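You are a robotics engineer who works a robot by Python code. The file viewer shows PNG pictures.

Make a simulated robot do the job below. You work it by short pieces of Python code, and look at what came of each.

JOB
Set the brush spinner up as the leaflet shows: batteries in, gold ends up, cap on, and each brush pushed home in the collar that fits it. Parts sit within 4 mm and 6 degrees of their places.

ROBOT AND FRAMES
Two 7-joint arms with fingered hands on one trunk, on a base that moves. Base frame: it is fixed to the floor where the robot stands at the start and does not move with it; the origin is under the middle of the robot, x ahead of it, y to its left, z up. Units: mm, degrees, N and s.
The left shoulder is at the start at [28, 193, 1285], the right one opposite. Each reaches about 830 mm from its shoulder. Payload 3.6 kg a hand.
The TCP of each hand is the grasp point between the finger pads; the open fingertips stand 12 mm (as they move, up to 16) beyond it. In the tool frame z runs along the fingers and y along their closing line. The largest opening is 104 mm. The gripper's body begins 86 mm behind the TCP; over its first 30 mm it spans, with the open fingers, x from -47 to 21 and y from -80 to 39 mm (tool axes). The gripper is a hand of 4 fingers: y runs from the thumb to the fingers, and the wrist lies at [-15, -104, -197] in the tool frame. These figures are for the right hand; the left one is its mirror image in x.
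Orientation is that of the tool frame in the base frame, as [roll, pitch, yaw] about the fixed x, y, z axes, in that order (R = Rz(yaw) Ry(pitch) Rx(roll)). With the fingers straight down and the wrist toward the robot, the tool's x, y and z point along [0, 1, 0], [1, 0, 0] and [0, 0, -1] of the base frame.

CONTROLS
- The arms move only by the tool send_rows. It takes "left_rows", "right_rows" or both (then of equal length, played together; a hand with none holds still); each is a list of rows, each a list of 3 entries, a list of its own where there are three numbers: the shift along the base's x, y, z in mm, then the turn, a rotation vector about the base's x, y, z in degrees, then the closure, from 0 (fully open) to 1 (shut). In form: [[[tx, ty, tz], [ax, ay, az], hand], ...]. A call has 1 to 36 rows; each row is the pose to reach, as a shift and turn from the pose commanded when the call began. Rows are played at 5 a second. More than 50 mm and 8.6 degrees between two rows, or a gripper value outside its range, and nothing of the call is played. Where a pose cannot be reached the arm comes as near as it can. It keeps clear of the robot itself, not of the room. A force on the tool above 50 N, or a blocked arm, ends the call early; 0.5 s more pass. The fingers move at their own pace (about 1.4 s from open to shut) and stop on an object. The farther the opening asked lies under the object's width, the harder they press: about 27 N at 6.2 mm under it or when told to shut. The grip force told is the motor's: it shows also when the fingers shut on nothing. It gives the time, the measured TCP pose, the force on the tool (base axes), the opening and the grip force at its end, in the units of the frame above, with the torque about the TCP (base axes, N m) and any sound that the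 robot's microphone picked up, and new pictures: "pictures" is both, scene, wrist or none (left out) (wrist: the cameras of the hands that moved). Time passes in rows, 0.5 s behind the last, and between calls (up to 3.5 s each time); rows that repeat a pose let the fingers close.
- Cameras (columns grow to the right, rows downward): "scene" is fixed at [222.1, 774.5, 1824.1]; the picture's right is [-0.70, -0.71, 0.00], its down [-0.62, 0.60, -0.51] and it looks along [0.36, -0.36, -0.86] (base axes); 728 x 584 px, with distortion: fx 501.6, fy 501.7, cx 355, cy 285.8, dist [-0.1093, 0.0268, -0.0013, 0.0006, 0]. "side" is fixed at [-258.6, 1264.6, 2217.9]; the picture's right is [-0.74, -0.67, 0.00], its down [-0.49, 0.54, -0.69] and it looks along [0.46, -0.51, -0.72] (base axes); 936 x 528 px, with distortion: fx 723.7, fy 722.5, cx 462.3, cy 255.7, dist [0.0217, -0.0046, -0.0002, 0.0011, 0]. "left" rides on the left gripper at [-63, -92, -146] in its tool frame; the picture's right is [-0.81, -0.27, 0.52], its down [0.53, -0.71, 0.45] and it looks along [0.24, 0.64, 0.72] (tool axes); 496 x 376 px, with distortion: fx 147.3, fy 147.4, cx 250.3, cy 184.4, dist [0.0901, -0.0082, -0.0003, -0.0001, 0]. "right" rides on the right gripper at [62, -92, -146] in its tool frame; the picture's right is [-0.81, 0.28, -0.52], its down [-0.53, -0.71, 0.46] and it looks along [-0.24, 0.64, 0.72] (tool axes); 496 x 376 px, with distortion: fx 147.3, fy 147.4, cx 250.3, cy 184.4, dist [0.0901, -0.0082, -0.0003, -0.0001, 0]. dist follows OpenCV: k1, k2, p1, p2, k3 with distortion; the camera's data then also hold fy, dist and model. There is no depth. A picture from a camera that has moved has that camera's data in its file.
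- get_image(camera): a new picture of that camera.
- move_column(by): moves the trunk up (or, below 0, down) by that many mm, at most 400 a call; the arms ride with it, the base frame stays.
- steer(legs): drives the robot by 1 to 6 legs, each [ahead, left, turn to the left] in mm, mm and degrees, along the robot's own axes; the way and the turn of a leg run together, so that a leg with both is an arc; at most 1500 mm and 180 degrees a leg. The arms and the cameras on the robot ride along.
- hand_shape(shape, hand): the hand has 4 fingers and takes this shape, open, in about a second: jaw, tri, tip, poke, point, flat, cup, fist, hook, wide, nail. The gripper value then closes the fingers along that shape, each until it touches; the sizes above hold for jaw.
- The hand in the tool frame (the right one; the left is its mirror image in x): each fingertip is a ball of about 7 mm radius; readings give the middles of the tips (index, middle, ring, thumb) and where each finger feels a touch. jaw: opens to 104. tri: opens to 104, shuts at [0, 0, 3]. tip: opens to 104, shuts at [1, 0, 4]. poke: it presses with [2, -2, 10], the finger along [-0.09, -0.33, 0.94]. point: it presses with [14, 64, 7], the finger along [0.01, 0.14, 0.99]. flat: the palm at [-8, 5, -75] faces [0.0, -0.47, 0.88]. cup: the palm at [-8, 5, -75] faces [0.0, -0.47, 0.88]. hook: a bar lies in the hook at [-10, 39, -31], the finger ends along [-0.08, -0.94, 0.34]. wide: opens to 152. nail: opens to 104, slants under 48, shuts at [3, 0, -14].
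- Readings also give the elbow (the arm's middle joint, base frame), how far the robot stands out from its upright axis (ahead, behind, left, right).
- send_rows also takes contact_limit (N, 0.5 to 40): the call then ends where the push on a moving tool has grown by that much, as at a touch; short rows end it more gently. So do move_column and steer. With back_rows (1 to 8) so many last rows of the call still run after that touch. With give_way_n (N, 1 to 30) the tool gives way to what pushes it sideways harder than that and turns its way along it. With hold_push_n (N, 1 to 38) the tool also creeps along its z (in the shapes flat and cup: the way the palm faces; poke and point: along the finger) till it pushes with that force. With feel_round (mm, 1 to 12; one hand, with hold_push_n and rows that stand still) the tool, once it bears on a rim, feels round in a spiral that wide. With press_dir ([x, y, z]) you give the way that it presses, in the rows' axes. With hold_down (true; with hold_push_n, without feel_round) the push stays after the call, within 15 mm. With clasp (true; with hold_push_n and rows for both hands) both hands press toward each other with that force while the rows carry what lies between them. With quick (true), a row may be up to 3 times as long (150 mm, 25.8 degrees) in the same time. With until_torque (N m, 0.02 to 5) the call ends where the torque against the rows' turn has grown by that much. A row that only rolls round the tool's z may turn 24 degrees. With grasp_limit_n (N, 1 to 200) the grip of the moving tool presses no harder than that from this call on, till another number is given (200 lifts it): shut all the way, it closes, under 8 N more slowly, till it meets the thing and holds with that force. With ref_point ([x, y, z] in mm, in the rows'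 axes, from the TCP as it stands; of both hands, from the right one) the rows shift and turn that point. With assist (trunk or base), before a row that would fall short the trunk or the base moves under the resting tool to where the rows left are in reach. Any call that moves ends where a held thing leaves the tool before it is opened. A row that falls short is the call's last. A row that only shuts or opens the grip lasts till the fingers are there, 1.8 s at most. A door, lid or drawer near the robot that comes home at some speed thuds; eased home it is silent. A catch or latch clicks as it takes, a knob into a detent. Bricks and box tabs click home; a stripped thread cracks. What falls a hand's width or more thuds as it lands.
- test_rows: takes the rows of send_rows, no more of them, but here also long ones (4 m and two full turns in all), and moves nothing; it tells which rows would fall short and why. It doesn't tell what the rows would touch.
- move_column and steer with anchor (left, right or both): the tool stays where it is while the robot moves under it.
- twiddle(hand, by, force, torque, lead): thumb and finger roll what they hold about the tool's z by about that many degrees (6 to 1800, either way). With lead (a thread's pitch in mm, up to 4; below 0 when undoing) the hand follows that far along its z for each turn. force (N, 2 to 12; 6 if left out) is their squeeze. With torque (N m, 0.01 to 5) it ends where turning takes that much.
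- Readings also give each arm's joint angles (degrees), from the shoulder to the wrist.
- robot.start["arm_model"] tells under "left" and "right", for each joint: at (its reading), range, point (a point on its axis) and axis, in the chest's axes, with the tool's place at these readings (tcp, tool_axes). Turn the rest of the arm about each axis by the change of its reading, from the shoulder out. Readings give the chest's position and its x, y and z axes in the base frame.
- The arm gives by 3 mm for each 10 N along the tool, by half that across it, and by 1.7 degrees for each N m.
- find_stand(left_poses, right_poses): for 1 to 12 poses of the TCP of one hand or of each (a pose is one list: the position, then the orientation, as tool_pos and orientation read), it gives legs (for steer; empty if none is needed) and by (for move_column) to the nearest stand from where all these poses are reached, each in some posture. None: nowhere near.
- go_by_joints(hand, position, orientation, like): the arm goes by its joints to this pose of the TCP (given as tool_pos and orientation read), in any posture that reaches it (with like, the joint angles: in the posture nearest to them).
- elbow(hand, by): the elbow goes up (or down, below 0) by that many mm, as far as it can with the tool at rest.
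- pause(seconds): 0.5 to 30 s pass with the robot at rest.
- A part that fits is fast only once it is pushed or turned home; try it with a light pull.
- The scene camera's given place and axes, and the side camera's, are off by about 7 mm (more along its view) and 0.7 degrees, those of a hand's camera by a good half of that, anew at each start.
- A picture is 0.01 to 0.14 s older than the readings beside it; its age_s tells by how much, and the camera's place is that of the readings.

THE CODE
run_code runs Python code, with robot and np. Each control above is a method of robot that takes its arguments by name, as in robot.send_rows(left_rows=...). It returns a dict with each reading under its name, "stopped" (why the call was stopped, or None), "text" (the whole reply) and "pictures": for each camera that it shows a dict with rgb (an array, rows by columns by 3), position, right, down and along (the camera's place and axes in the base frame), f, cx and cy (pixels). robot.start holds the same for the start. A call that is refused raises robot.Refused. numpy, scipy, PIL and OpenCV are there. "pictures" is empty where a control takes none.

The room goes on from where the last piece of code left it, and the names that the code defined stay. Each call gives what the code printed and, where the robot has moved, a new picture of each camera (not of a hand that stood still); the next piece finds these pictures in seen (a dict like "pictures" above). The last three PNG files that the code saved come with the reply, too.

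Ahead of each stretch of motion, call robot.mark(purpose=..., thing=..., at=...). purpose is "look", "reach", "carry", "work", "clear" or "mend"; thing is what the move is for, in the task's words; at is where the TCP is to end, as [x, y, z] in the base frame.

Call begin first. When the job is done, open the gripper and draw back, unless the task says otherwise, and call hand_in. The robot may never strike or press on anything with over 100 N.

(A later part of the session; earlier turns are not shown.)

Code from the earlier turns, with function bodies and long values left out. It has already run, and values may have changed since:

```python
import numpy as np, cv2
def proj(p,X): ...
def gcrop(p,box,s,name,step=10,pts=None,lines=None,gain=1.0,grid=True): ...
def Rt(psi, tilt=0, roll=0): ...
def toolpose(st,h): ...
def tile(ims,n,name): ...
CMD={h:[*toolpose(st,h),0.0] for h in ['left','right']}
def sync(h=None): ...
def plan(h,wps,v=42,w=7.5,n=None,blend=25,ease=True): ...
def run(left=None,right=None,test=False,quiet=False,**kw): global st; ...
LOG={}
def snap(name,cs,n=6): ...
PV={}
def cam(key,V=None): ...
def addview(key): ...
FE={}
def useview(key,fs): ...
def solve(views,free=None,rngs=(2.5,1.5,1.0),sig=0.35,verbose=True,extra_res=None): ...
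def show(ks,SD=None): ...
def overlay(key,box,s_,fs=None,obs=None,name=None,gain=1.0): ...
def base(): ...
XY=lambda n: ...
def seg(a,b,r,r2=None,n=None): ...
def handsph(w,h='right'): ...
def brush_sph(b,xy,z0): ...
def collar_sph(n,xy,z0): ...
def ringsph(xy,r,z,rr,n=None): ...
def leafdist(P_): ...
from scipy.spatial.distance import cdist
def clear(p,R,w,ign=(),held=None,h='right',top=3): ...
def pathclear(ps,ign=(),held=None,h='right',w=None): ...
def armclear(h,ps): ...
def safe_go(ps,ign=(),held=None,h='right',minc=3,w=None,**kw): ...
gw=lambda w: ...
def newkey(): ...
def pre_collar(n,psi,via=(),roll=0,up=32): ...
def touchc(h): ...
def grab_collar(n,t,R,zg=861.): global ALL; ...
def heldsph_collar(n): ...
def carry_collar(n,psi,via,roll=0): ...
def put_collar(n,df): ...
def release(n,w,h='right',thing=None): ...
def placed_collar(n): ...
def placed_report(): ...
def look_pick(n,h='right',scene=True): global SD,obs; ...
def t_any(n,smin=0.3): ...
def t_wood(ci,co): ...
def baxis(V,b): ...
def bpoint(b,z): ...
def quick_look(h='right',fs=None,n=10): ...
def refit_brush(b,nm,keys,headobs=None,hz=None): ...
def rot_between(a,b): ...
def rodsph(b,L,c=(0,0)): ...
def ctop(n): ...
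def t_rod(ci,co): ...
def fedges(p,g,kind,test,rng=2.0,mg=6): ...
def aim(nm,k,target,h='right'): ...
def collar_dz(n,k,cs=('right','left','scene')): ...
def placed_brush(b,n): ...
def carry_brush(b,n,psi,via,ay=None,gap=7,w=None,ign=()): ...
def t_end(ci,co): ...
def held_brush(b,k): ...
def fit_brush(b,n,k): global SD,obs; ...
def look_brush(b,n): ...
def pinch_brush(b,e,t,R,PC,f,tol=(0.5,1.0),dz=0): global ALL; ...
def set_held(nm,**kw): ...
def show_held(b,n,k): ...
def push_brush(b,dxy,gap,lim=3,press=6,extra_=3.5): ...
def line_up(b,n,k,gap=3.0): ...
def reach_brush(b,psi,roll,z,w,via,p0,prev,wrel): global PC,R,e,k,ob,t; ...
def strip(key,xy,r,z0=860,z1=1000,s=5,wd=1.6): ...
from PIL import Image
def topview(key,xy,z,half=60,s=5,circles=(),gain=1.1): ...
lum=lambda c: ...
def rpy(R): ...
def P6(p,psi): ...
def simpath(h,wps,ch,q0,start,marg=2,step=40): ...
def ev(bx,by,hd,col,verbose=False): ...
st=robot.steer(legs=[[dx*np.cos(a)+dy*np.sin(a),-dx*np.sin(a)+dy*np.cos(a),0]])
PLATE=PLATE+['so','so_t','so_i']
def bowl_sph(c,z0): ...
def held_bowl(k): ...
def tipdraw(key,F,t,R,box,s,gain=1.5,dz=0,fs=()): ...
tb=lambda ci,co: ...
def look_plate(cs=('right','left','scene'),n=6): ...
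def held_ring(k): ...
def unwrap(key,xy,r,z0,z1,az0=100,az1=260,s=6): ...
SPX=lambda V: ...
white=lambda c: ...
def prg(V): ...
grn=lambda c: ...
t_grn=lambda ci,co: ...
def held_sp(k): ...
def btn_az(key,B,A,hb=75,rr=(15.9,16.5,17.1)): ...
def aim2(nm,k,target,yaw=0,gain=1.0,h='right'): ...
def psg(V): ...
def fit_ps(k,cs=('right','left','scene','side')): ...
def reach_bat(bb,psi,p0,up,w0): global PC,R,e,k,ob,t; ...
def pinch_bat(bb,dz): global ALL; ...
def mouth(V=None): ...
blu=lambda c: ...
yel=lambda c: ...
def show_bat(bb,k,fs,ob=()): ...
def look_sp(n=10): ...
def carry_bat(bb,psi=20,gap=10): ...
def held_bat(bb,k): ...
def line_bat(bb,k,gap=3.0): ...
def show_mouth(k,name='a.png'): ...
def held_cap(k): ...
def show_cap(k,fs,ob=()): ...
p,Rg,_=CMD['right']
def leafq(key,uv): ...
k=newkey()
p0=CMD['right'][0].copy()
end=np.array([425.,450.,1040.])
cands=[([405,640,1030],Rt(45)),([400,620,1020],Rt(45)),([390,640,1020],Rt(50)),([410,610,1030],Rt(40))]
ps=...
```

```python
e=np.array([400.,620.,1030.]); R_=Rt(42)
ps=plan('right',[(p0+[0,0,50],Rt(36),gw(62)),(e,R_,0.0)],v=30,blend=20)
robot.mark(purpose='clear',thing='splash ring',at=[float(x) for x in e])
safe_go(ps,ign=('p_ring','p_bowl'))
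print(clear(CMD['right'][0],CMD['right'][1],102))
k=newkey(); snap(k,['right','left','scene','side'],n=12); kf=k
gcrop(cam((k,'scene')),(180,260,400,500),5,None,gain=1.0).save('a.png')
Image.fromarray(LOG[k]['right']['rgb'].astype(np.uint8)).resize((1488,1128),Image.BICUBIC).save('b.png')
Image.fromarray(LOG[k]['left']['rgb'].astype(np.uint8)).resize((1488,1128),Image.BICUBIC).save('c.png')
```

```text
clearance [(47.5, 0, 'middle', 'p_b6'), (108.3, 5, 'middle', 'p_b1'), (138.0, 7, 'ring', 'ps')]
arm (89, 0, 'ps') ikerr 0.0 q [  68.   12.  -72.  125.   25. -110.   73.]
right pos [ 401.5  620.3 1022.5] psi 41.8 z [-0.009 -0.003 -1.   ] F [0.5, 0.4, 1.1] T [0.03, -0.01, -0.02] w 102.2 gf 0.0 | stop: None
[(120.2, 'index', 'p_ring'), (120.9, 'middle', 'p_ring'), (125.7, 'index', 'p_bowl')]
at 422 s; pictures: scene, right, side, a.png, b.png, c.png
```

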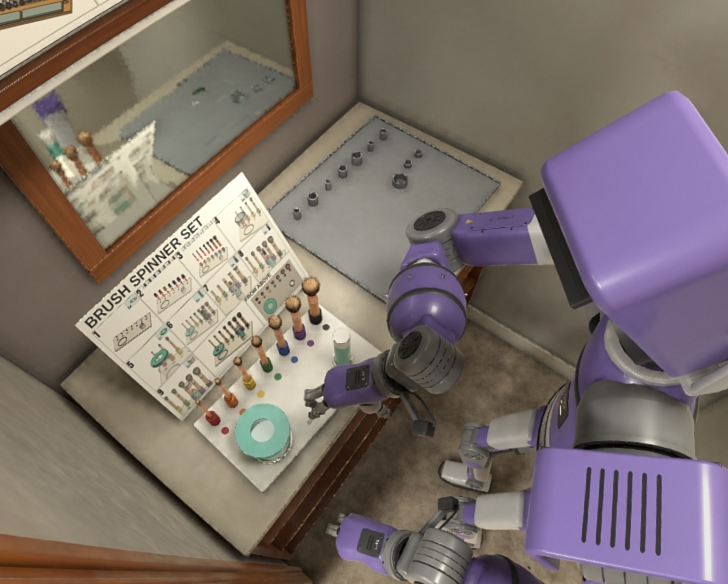

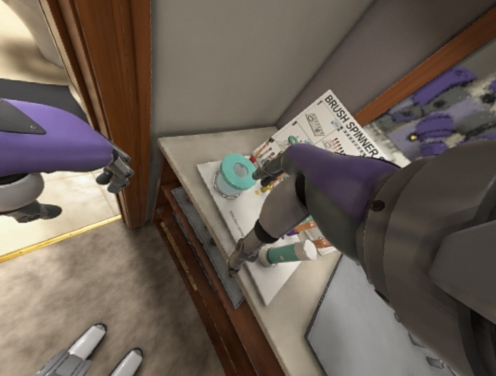

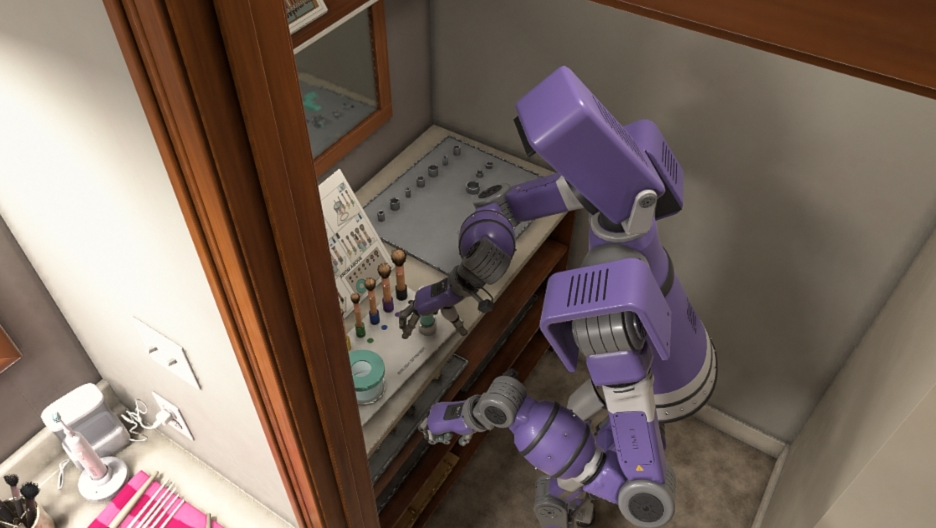

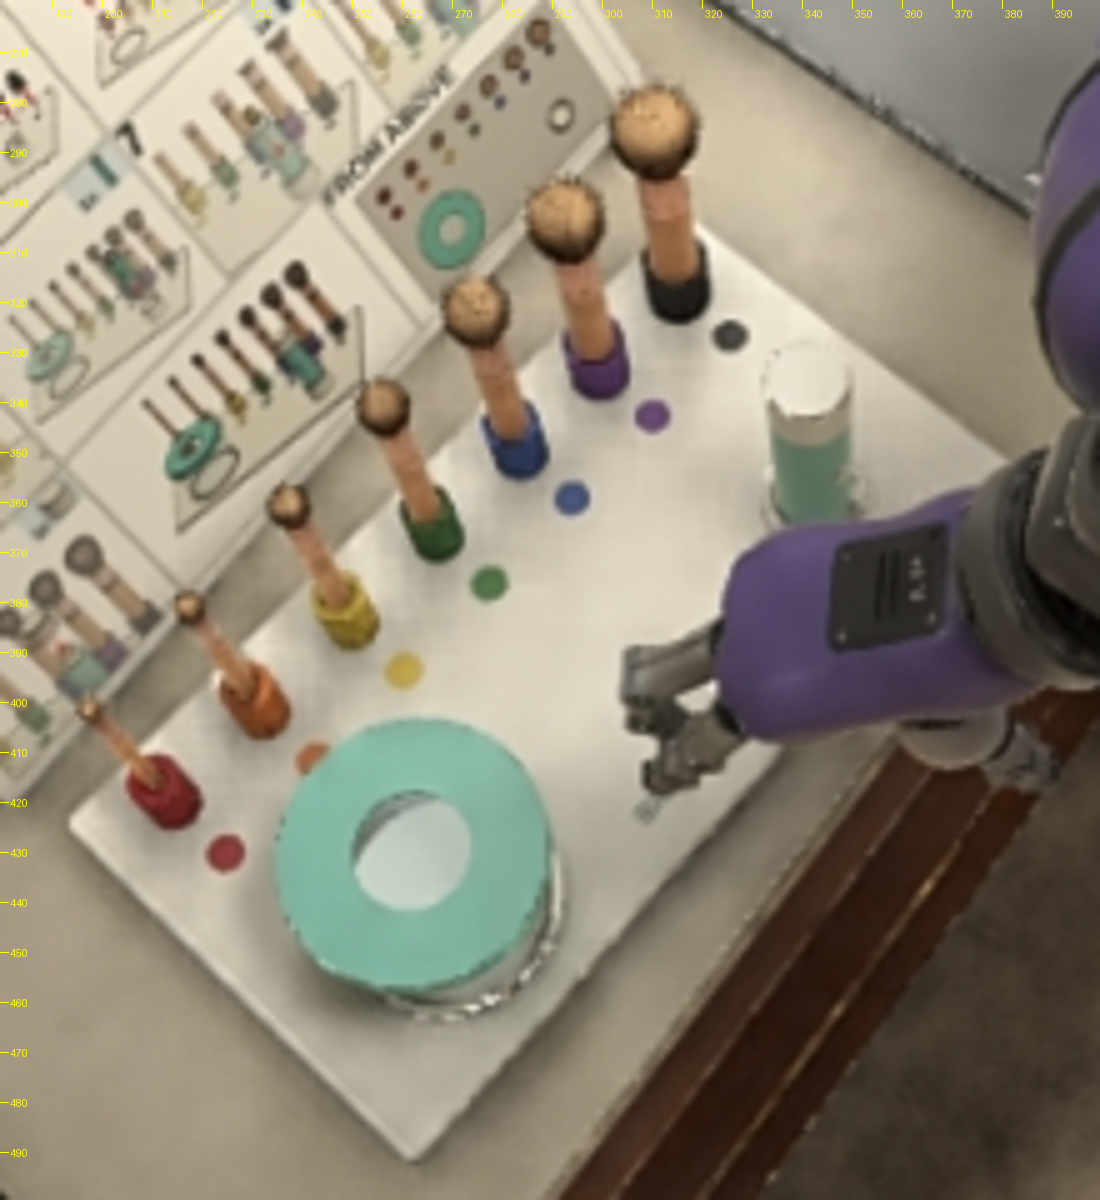

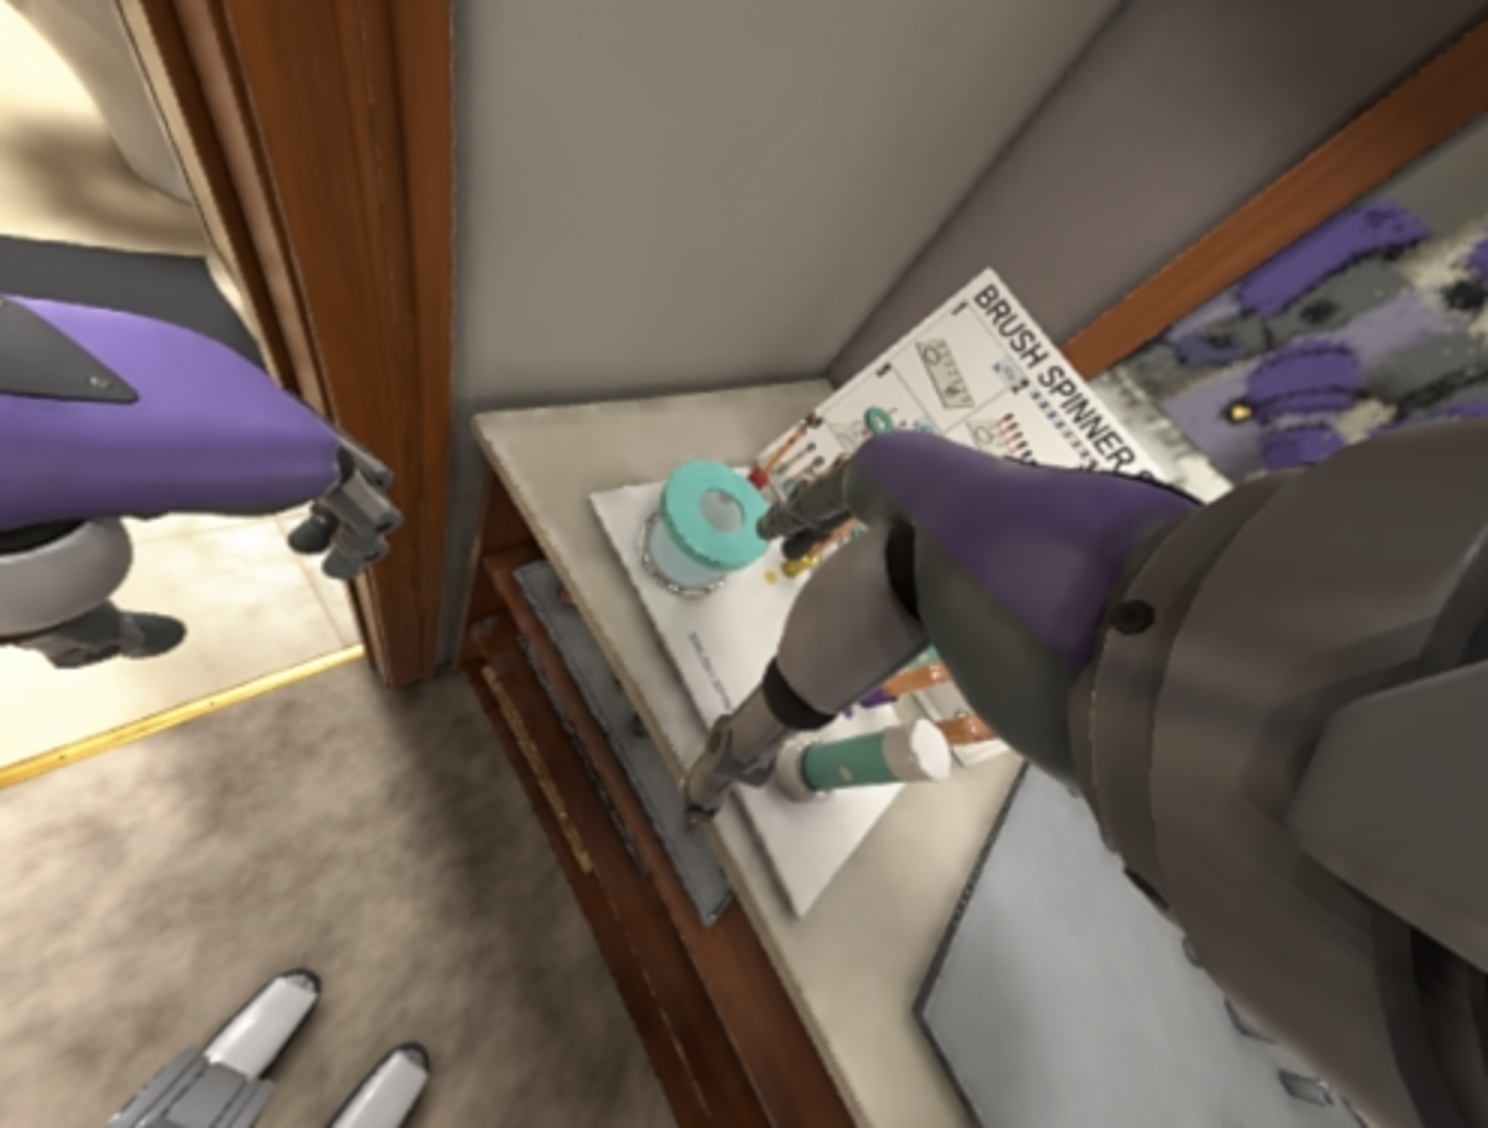

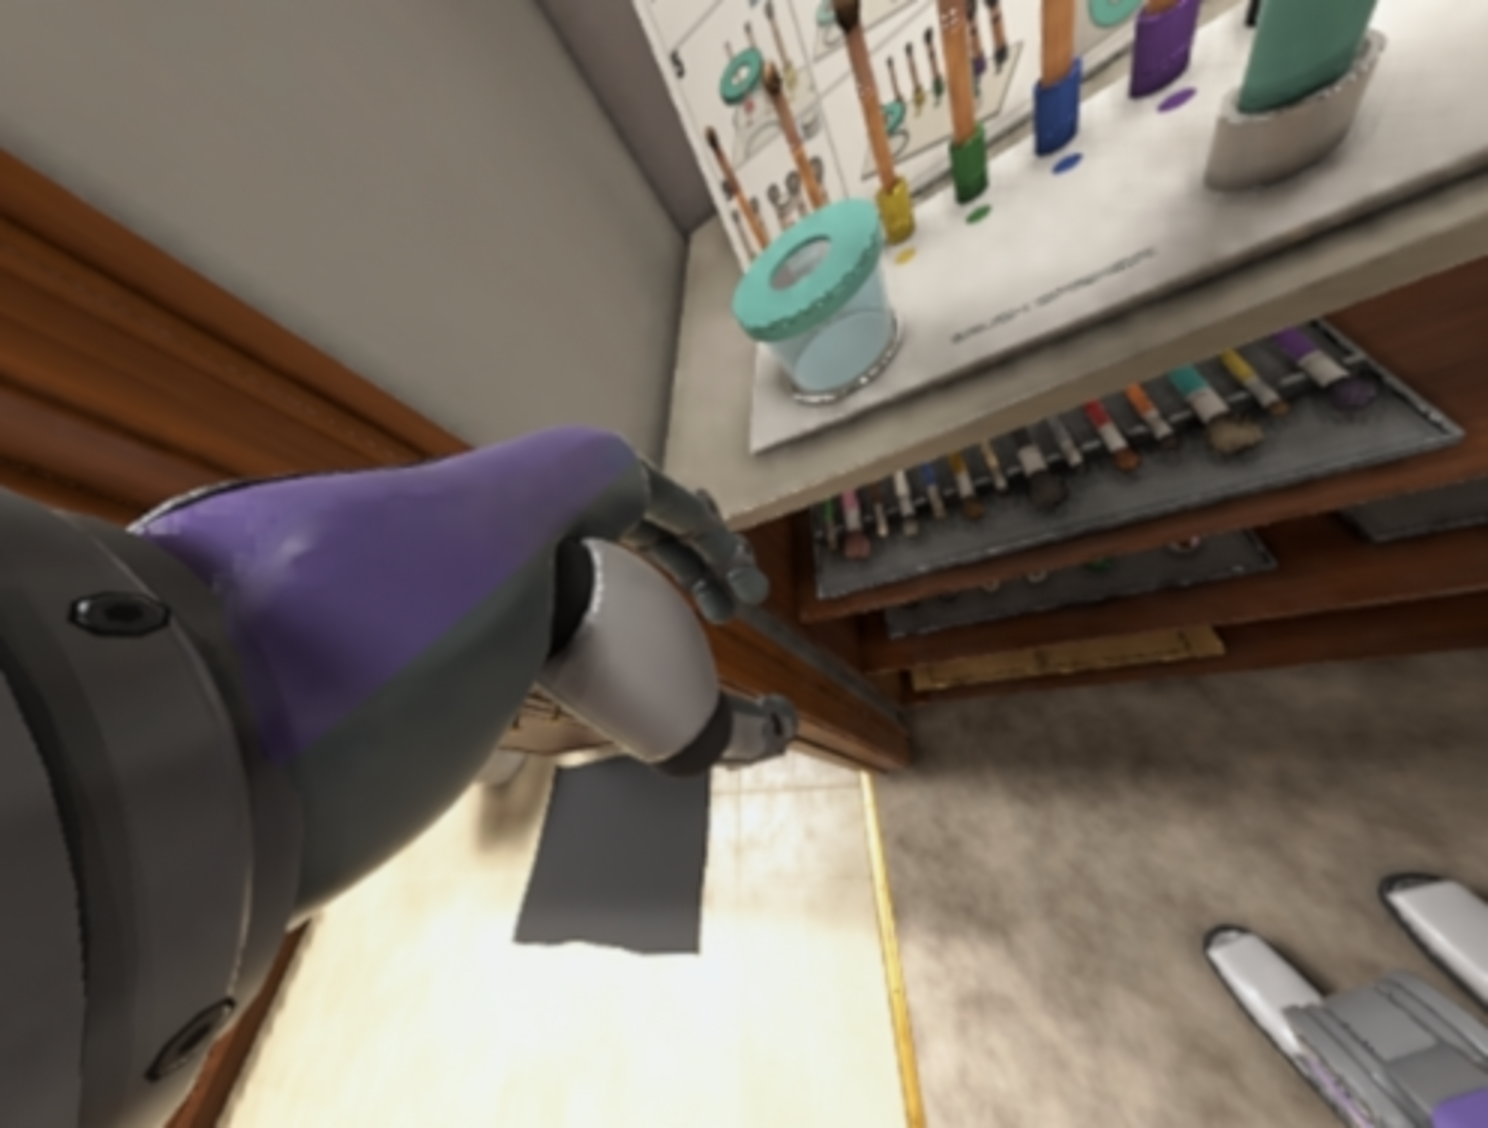

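```python
k=kf
old={a:float(PV[a]) for a in PV if a.startswith(('ps.','pr.'))}
fs=PLATE
useview((k,'right'),fs); addview((k,'left'))
solve({(k,'right'):PLATE,(k,'left'):PLATE},free=lambda x:x.startswith(k+'.'),rngs=(3,2,1))
FE['ps_full']=dict(fn=lambda V:(*psg(V),V['sp.r'],35,V['sp.r'],V['sp.hs']+V['cap.h']-1),kind='st',test=None)
SD,ob=solve({(k,c):['pr','pr_h'] for c in ('right','left','scene','side')},free=lambda x:x.startswith('pr.'),rngs=(2,1.5,1)); show(sorted(SD),SD)
SD,ob2=solve({(k,c):['ps_full'] for c in ('right','left','scene')},free=lambda x:x.startswith('ps.'),rngs=(2,1.5,1)); show(sorted(SD),SD)
print('before',{a:round(b,2) for a,b in old.items()})
print(btn_az((k,'right'),*psg(PV)))
ims=[]
for c_,w in(('right',40),('scene',30)):
    u=proj(cam((k,c_)),psg(PV)[0]+[0,0,85])[0]; box=(u[0]-w,u[1]-w,u[0]+w,u[1]+w); ims.append(overlay((k,c_),box,300/w,fs=['ps_full'],obs=list(ob2),gain=1.2))
ims.append(unwrap((k,'right'),np.array([PV['ps.x'],PV['ps.y']]),15.9,875,975,az0=120,az1=250,s=6))
tile(ims,3,'a.png')
```

```text
edges 360 mad 0.24
edges 323 mad 0.12
pr.tx=0.12(0.32)  pr.ty=-0.20(0.39)  pr.x=511.27(0.24)  pr.y=734.30(0.17)  pr.z=896.93(0.24)
edges 116 mad 0.24
ps.tx=0.92(0.32)  ps.ty=-0.17(0.23)  ps.x=523.43(0.38)  ps.y=519.37(0.26)  ps.z=837.09(0.78)
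before {'pr.x': 511.06, 'pr.y': 734.33, 'pr.z': 897.0, 'pr.tx': -0.01, 'pr.ty': -0.41, 'ps.x': 523.3, 'ps.y': 519.35, 'ps.z': 836.17, 'ps.tx': 0.32, 'ps.ty': -0.15}
[(15.9, np.float64(187.0), np.float64(170.0), np.float64(205.5), np.float64(73.4)), (16.5, np.float64(185.7), np.float64(170.0), np.float64(202.5), np.float64(74.2)), (17.1, np.float64(184.5), np.float64(170.0), np.float64(200.0), np.float64(74.9))]
at 422 s; pictures: a.png
```

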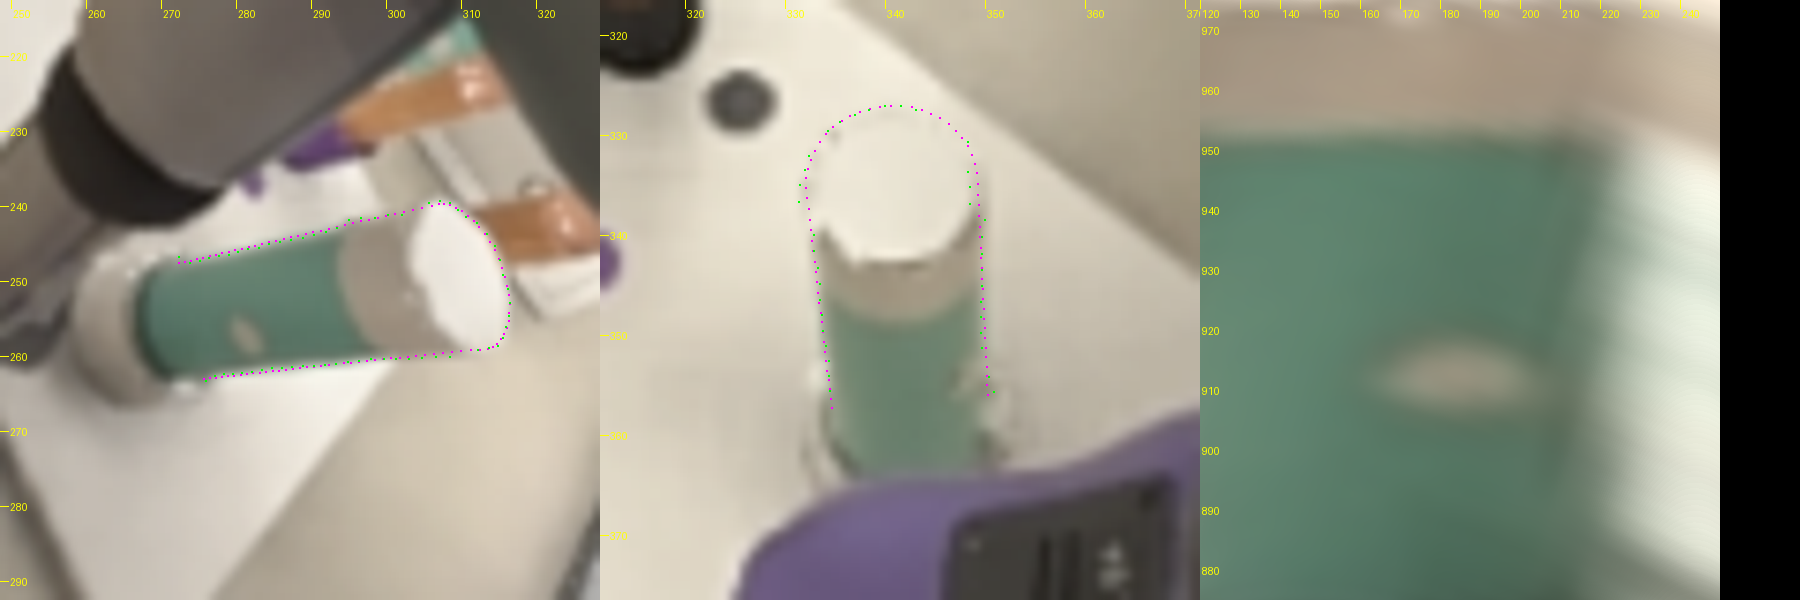

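Request:
hand_in()

```text
Handed in.
```

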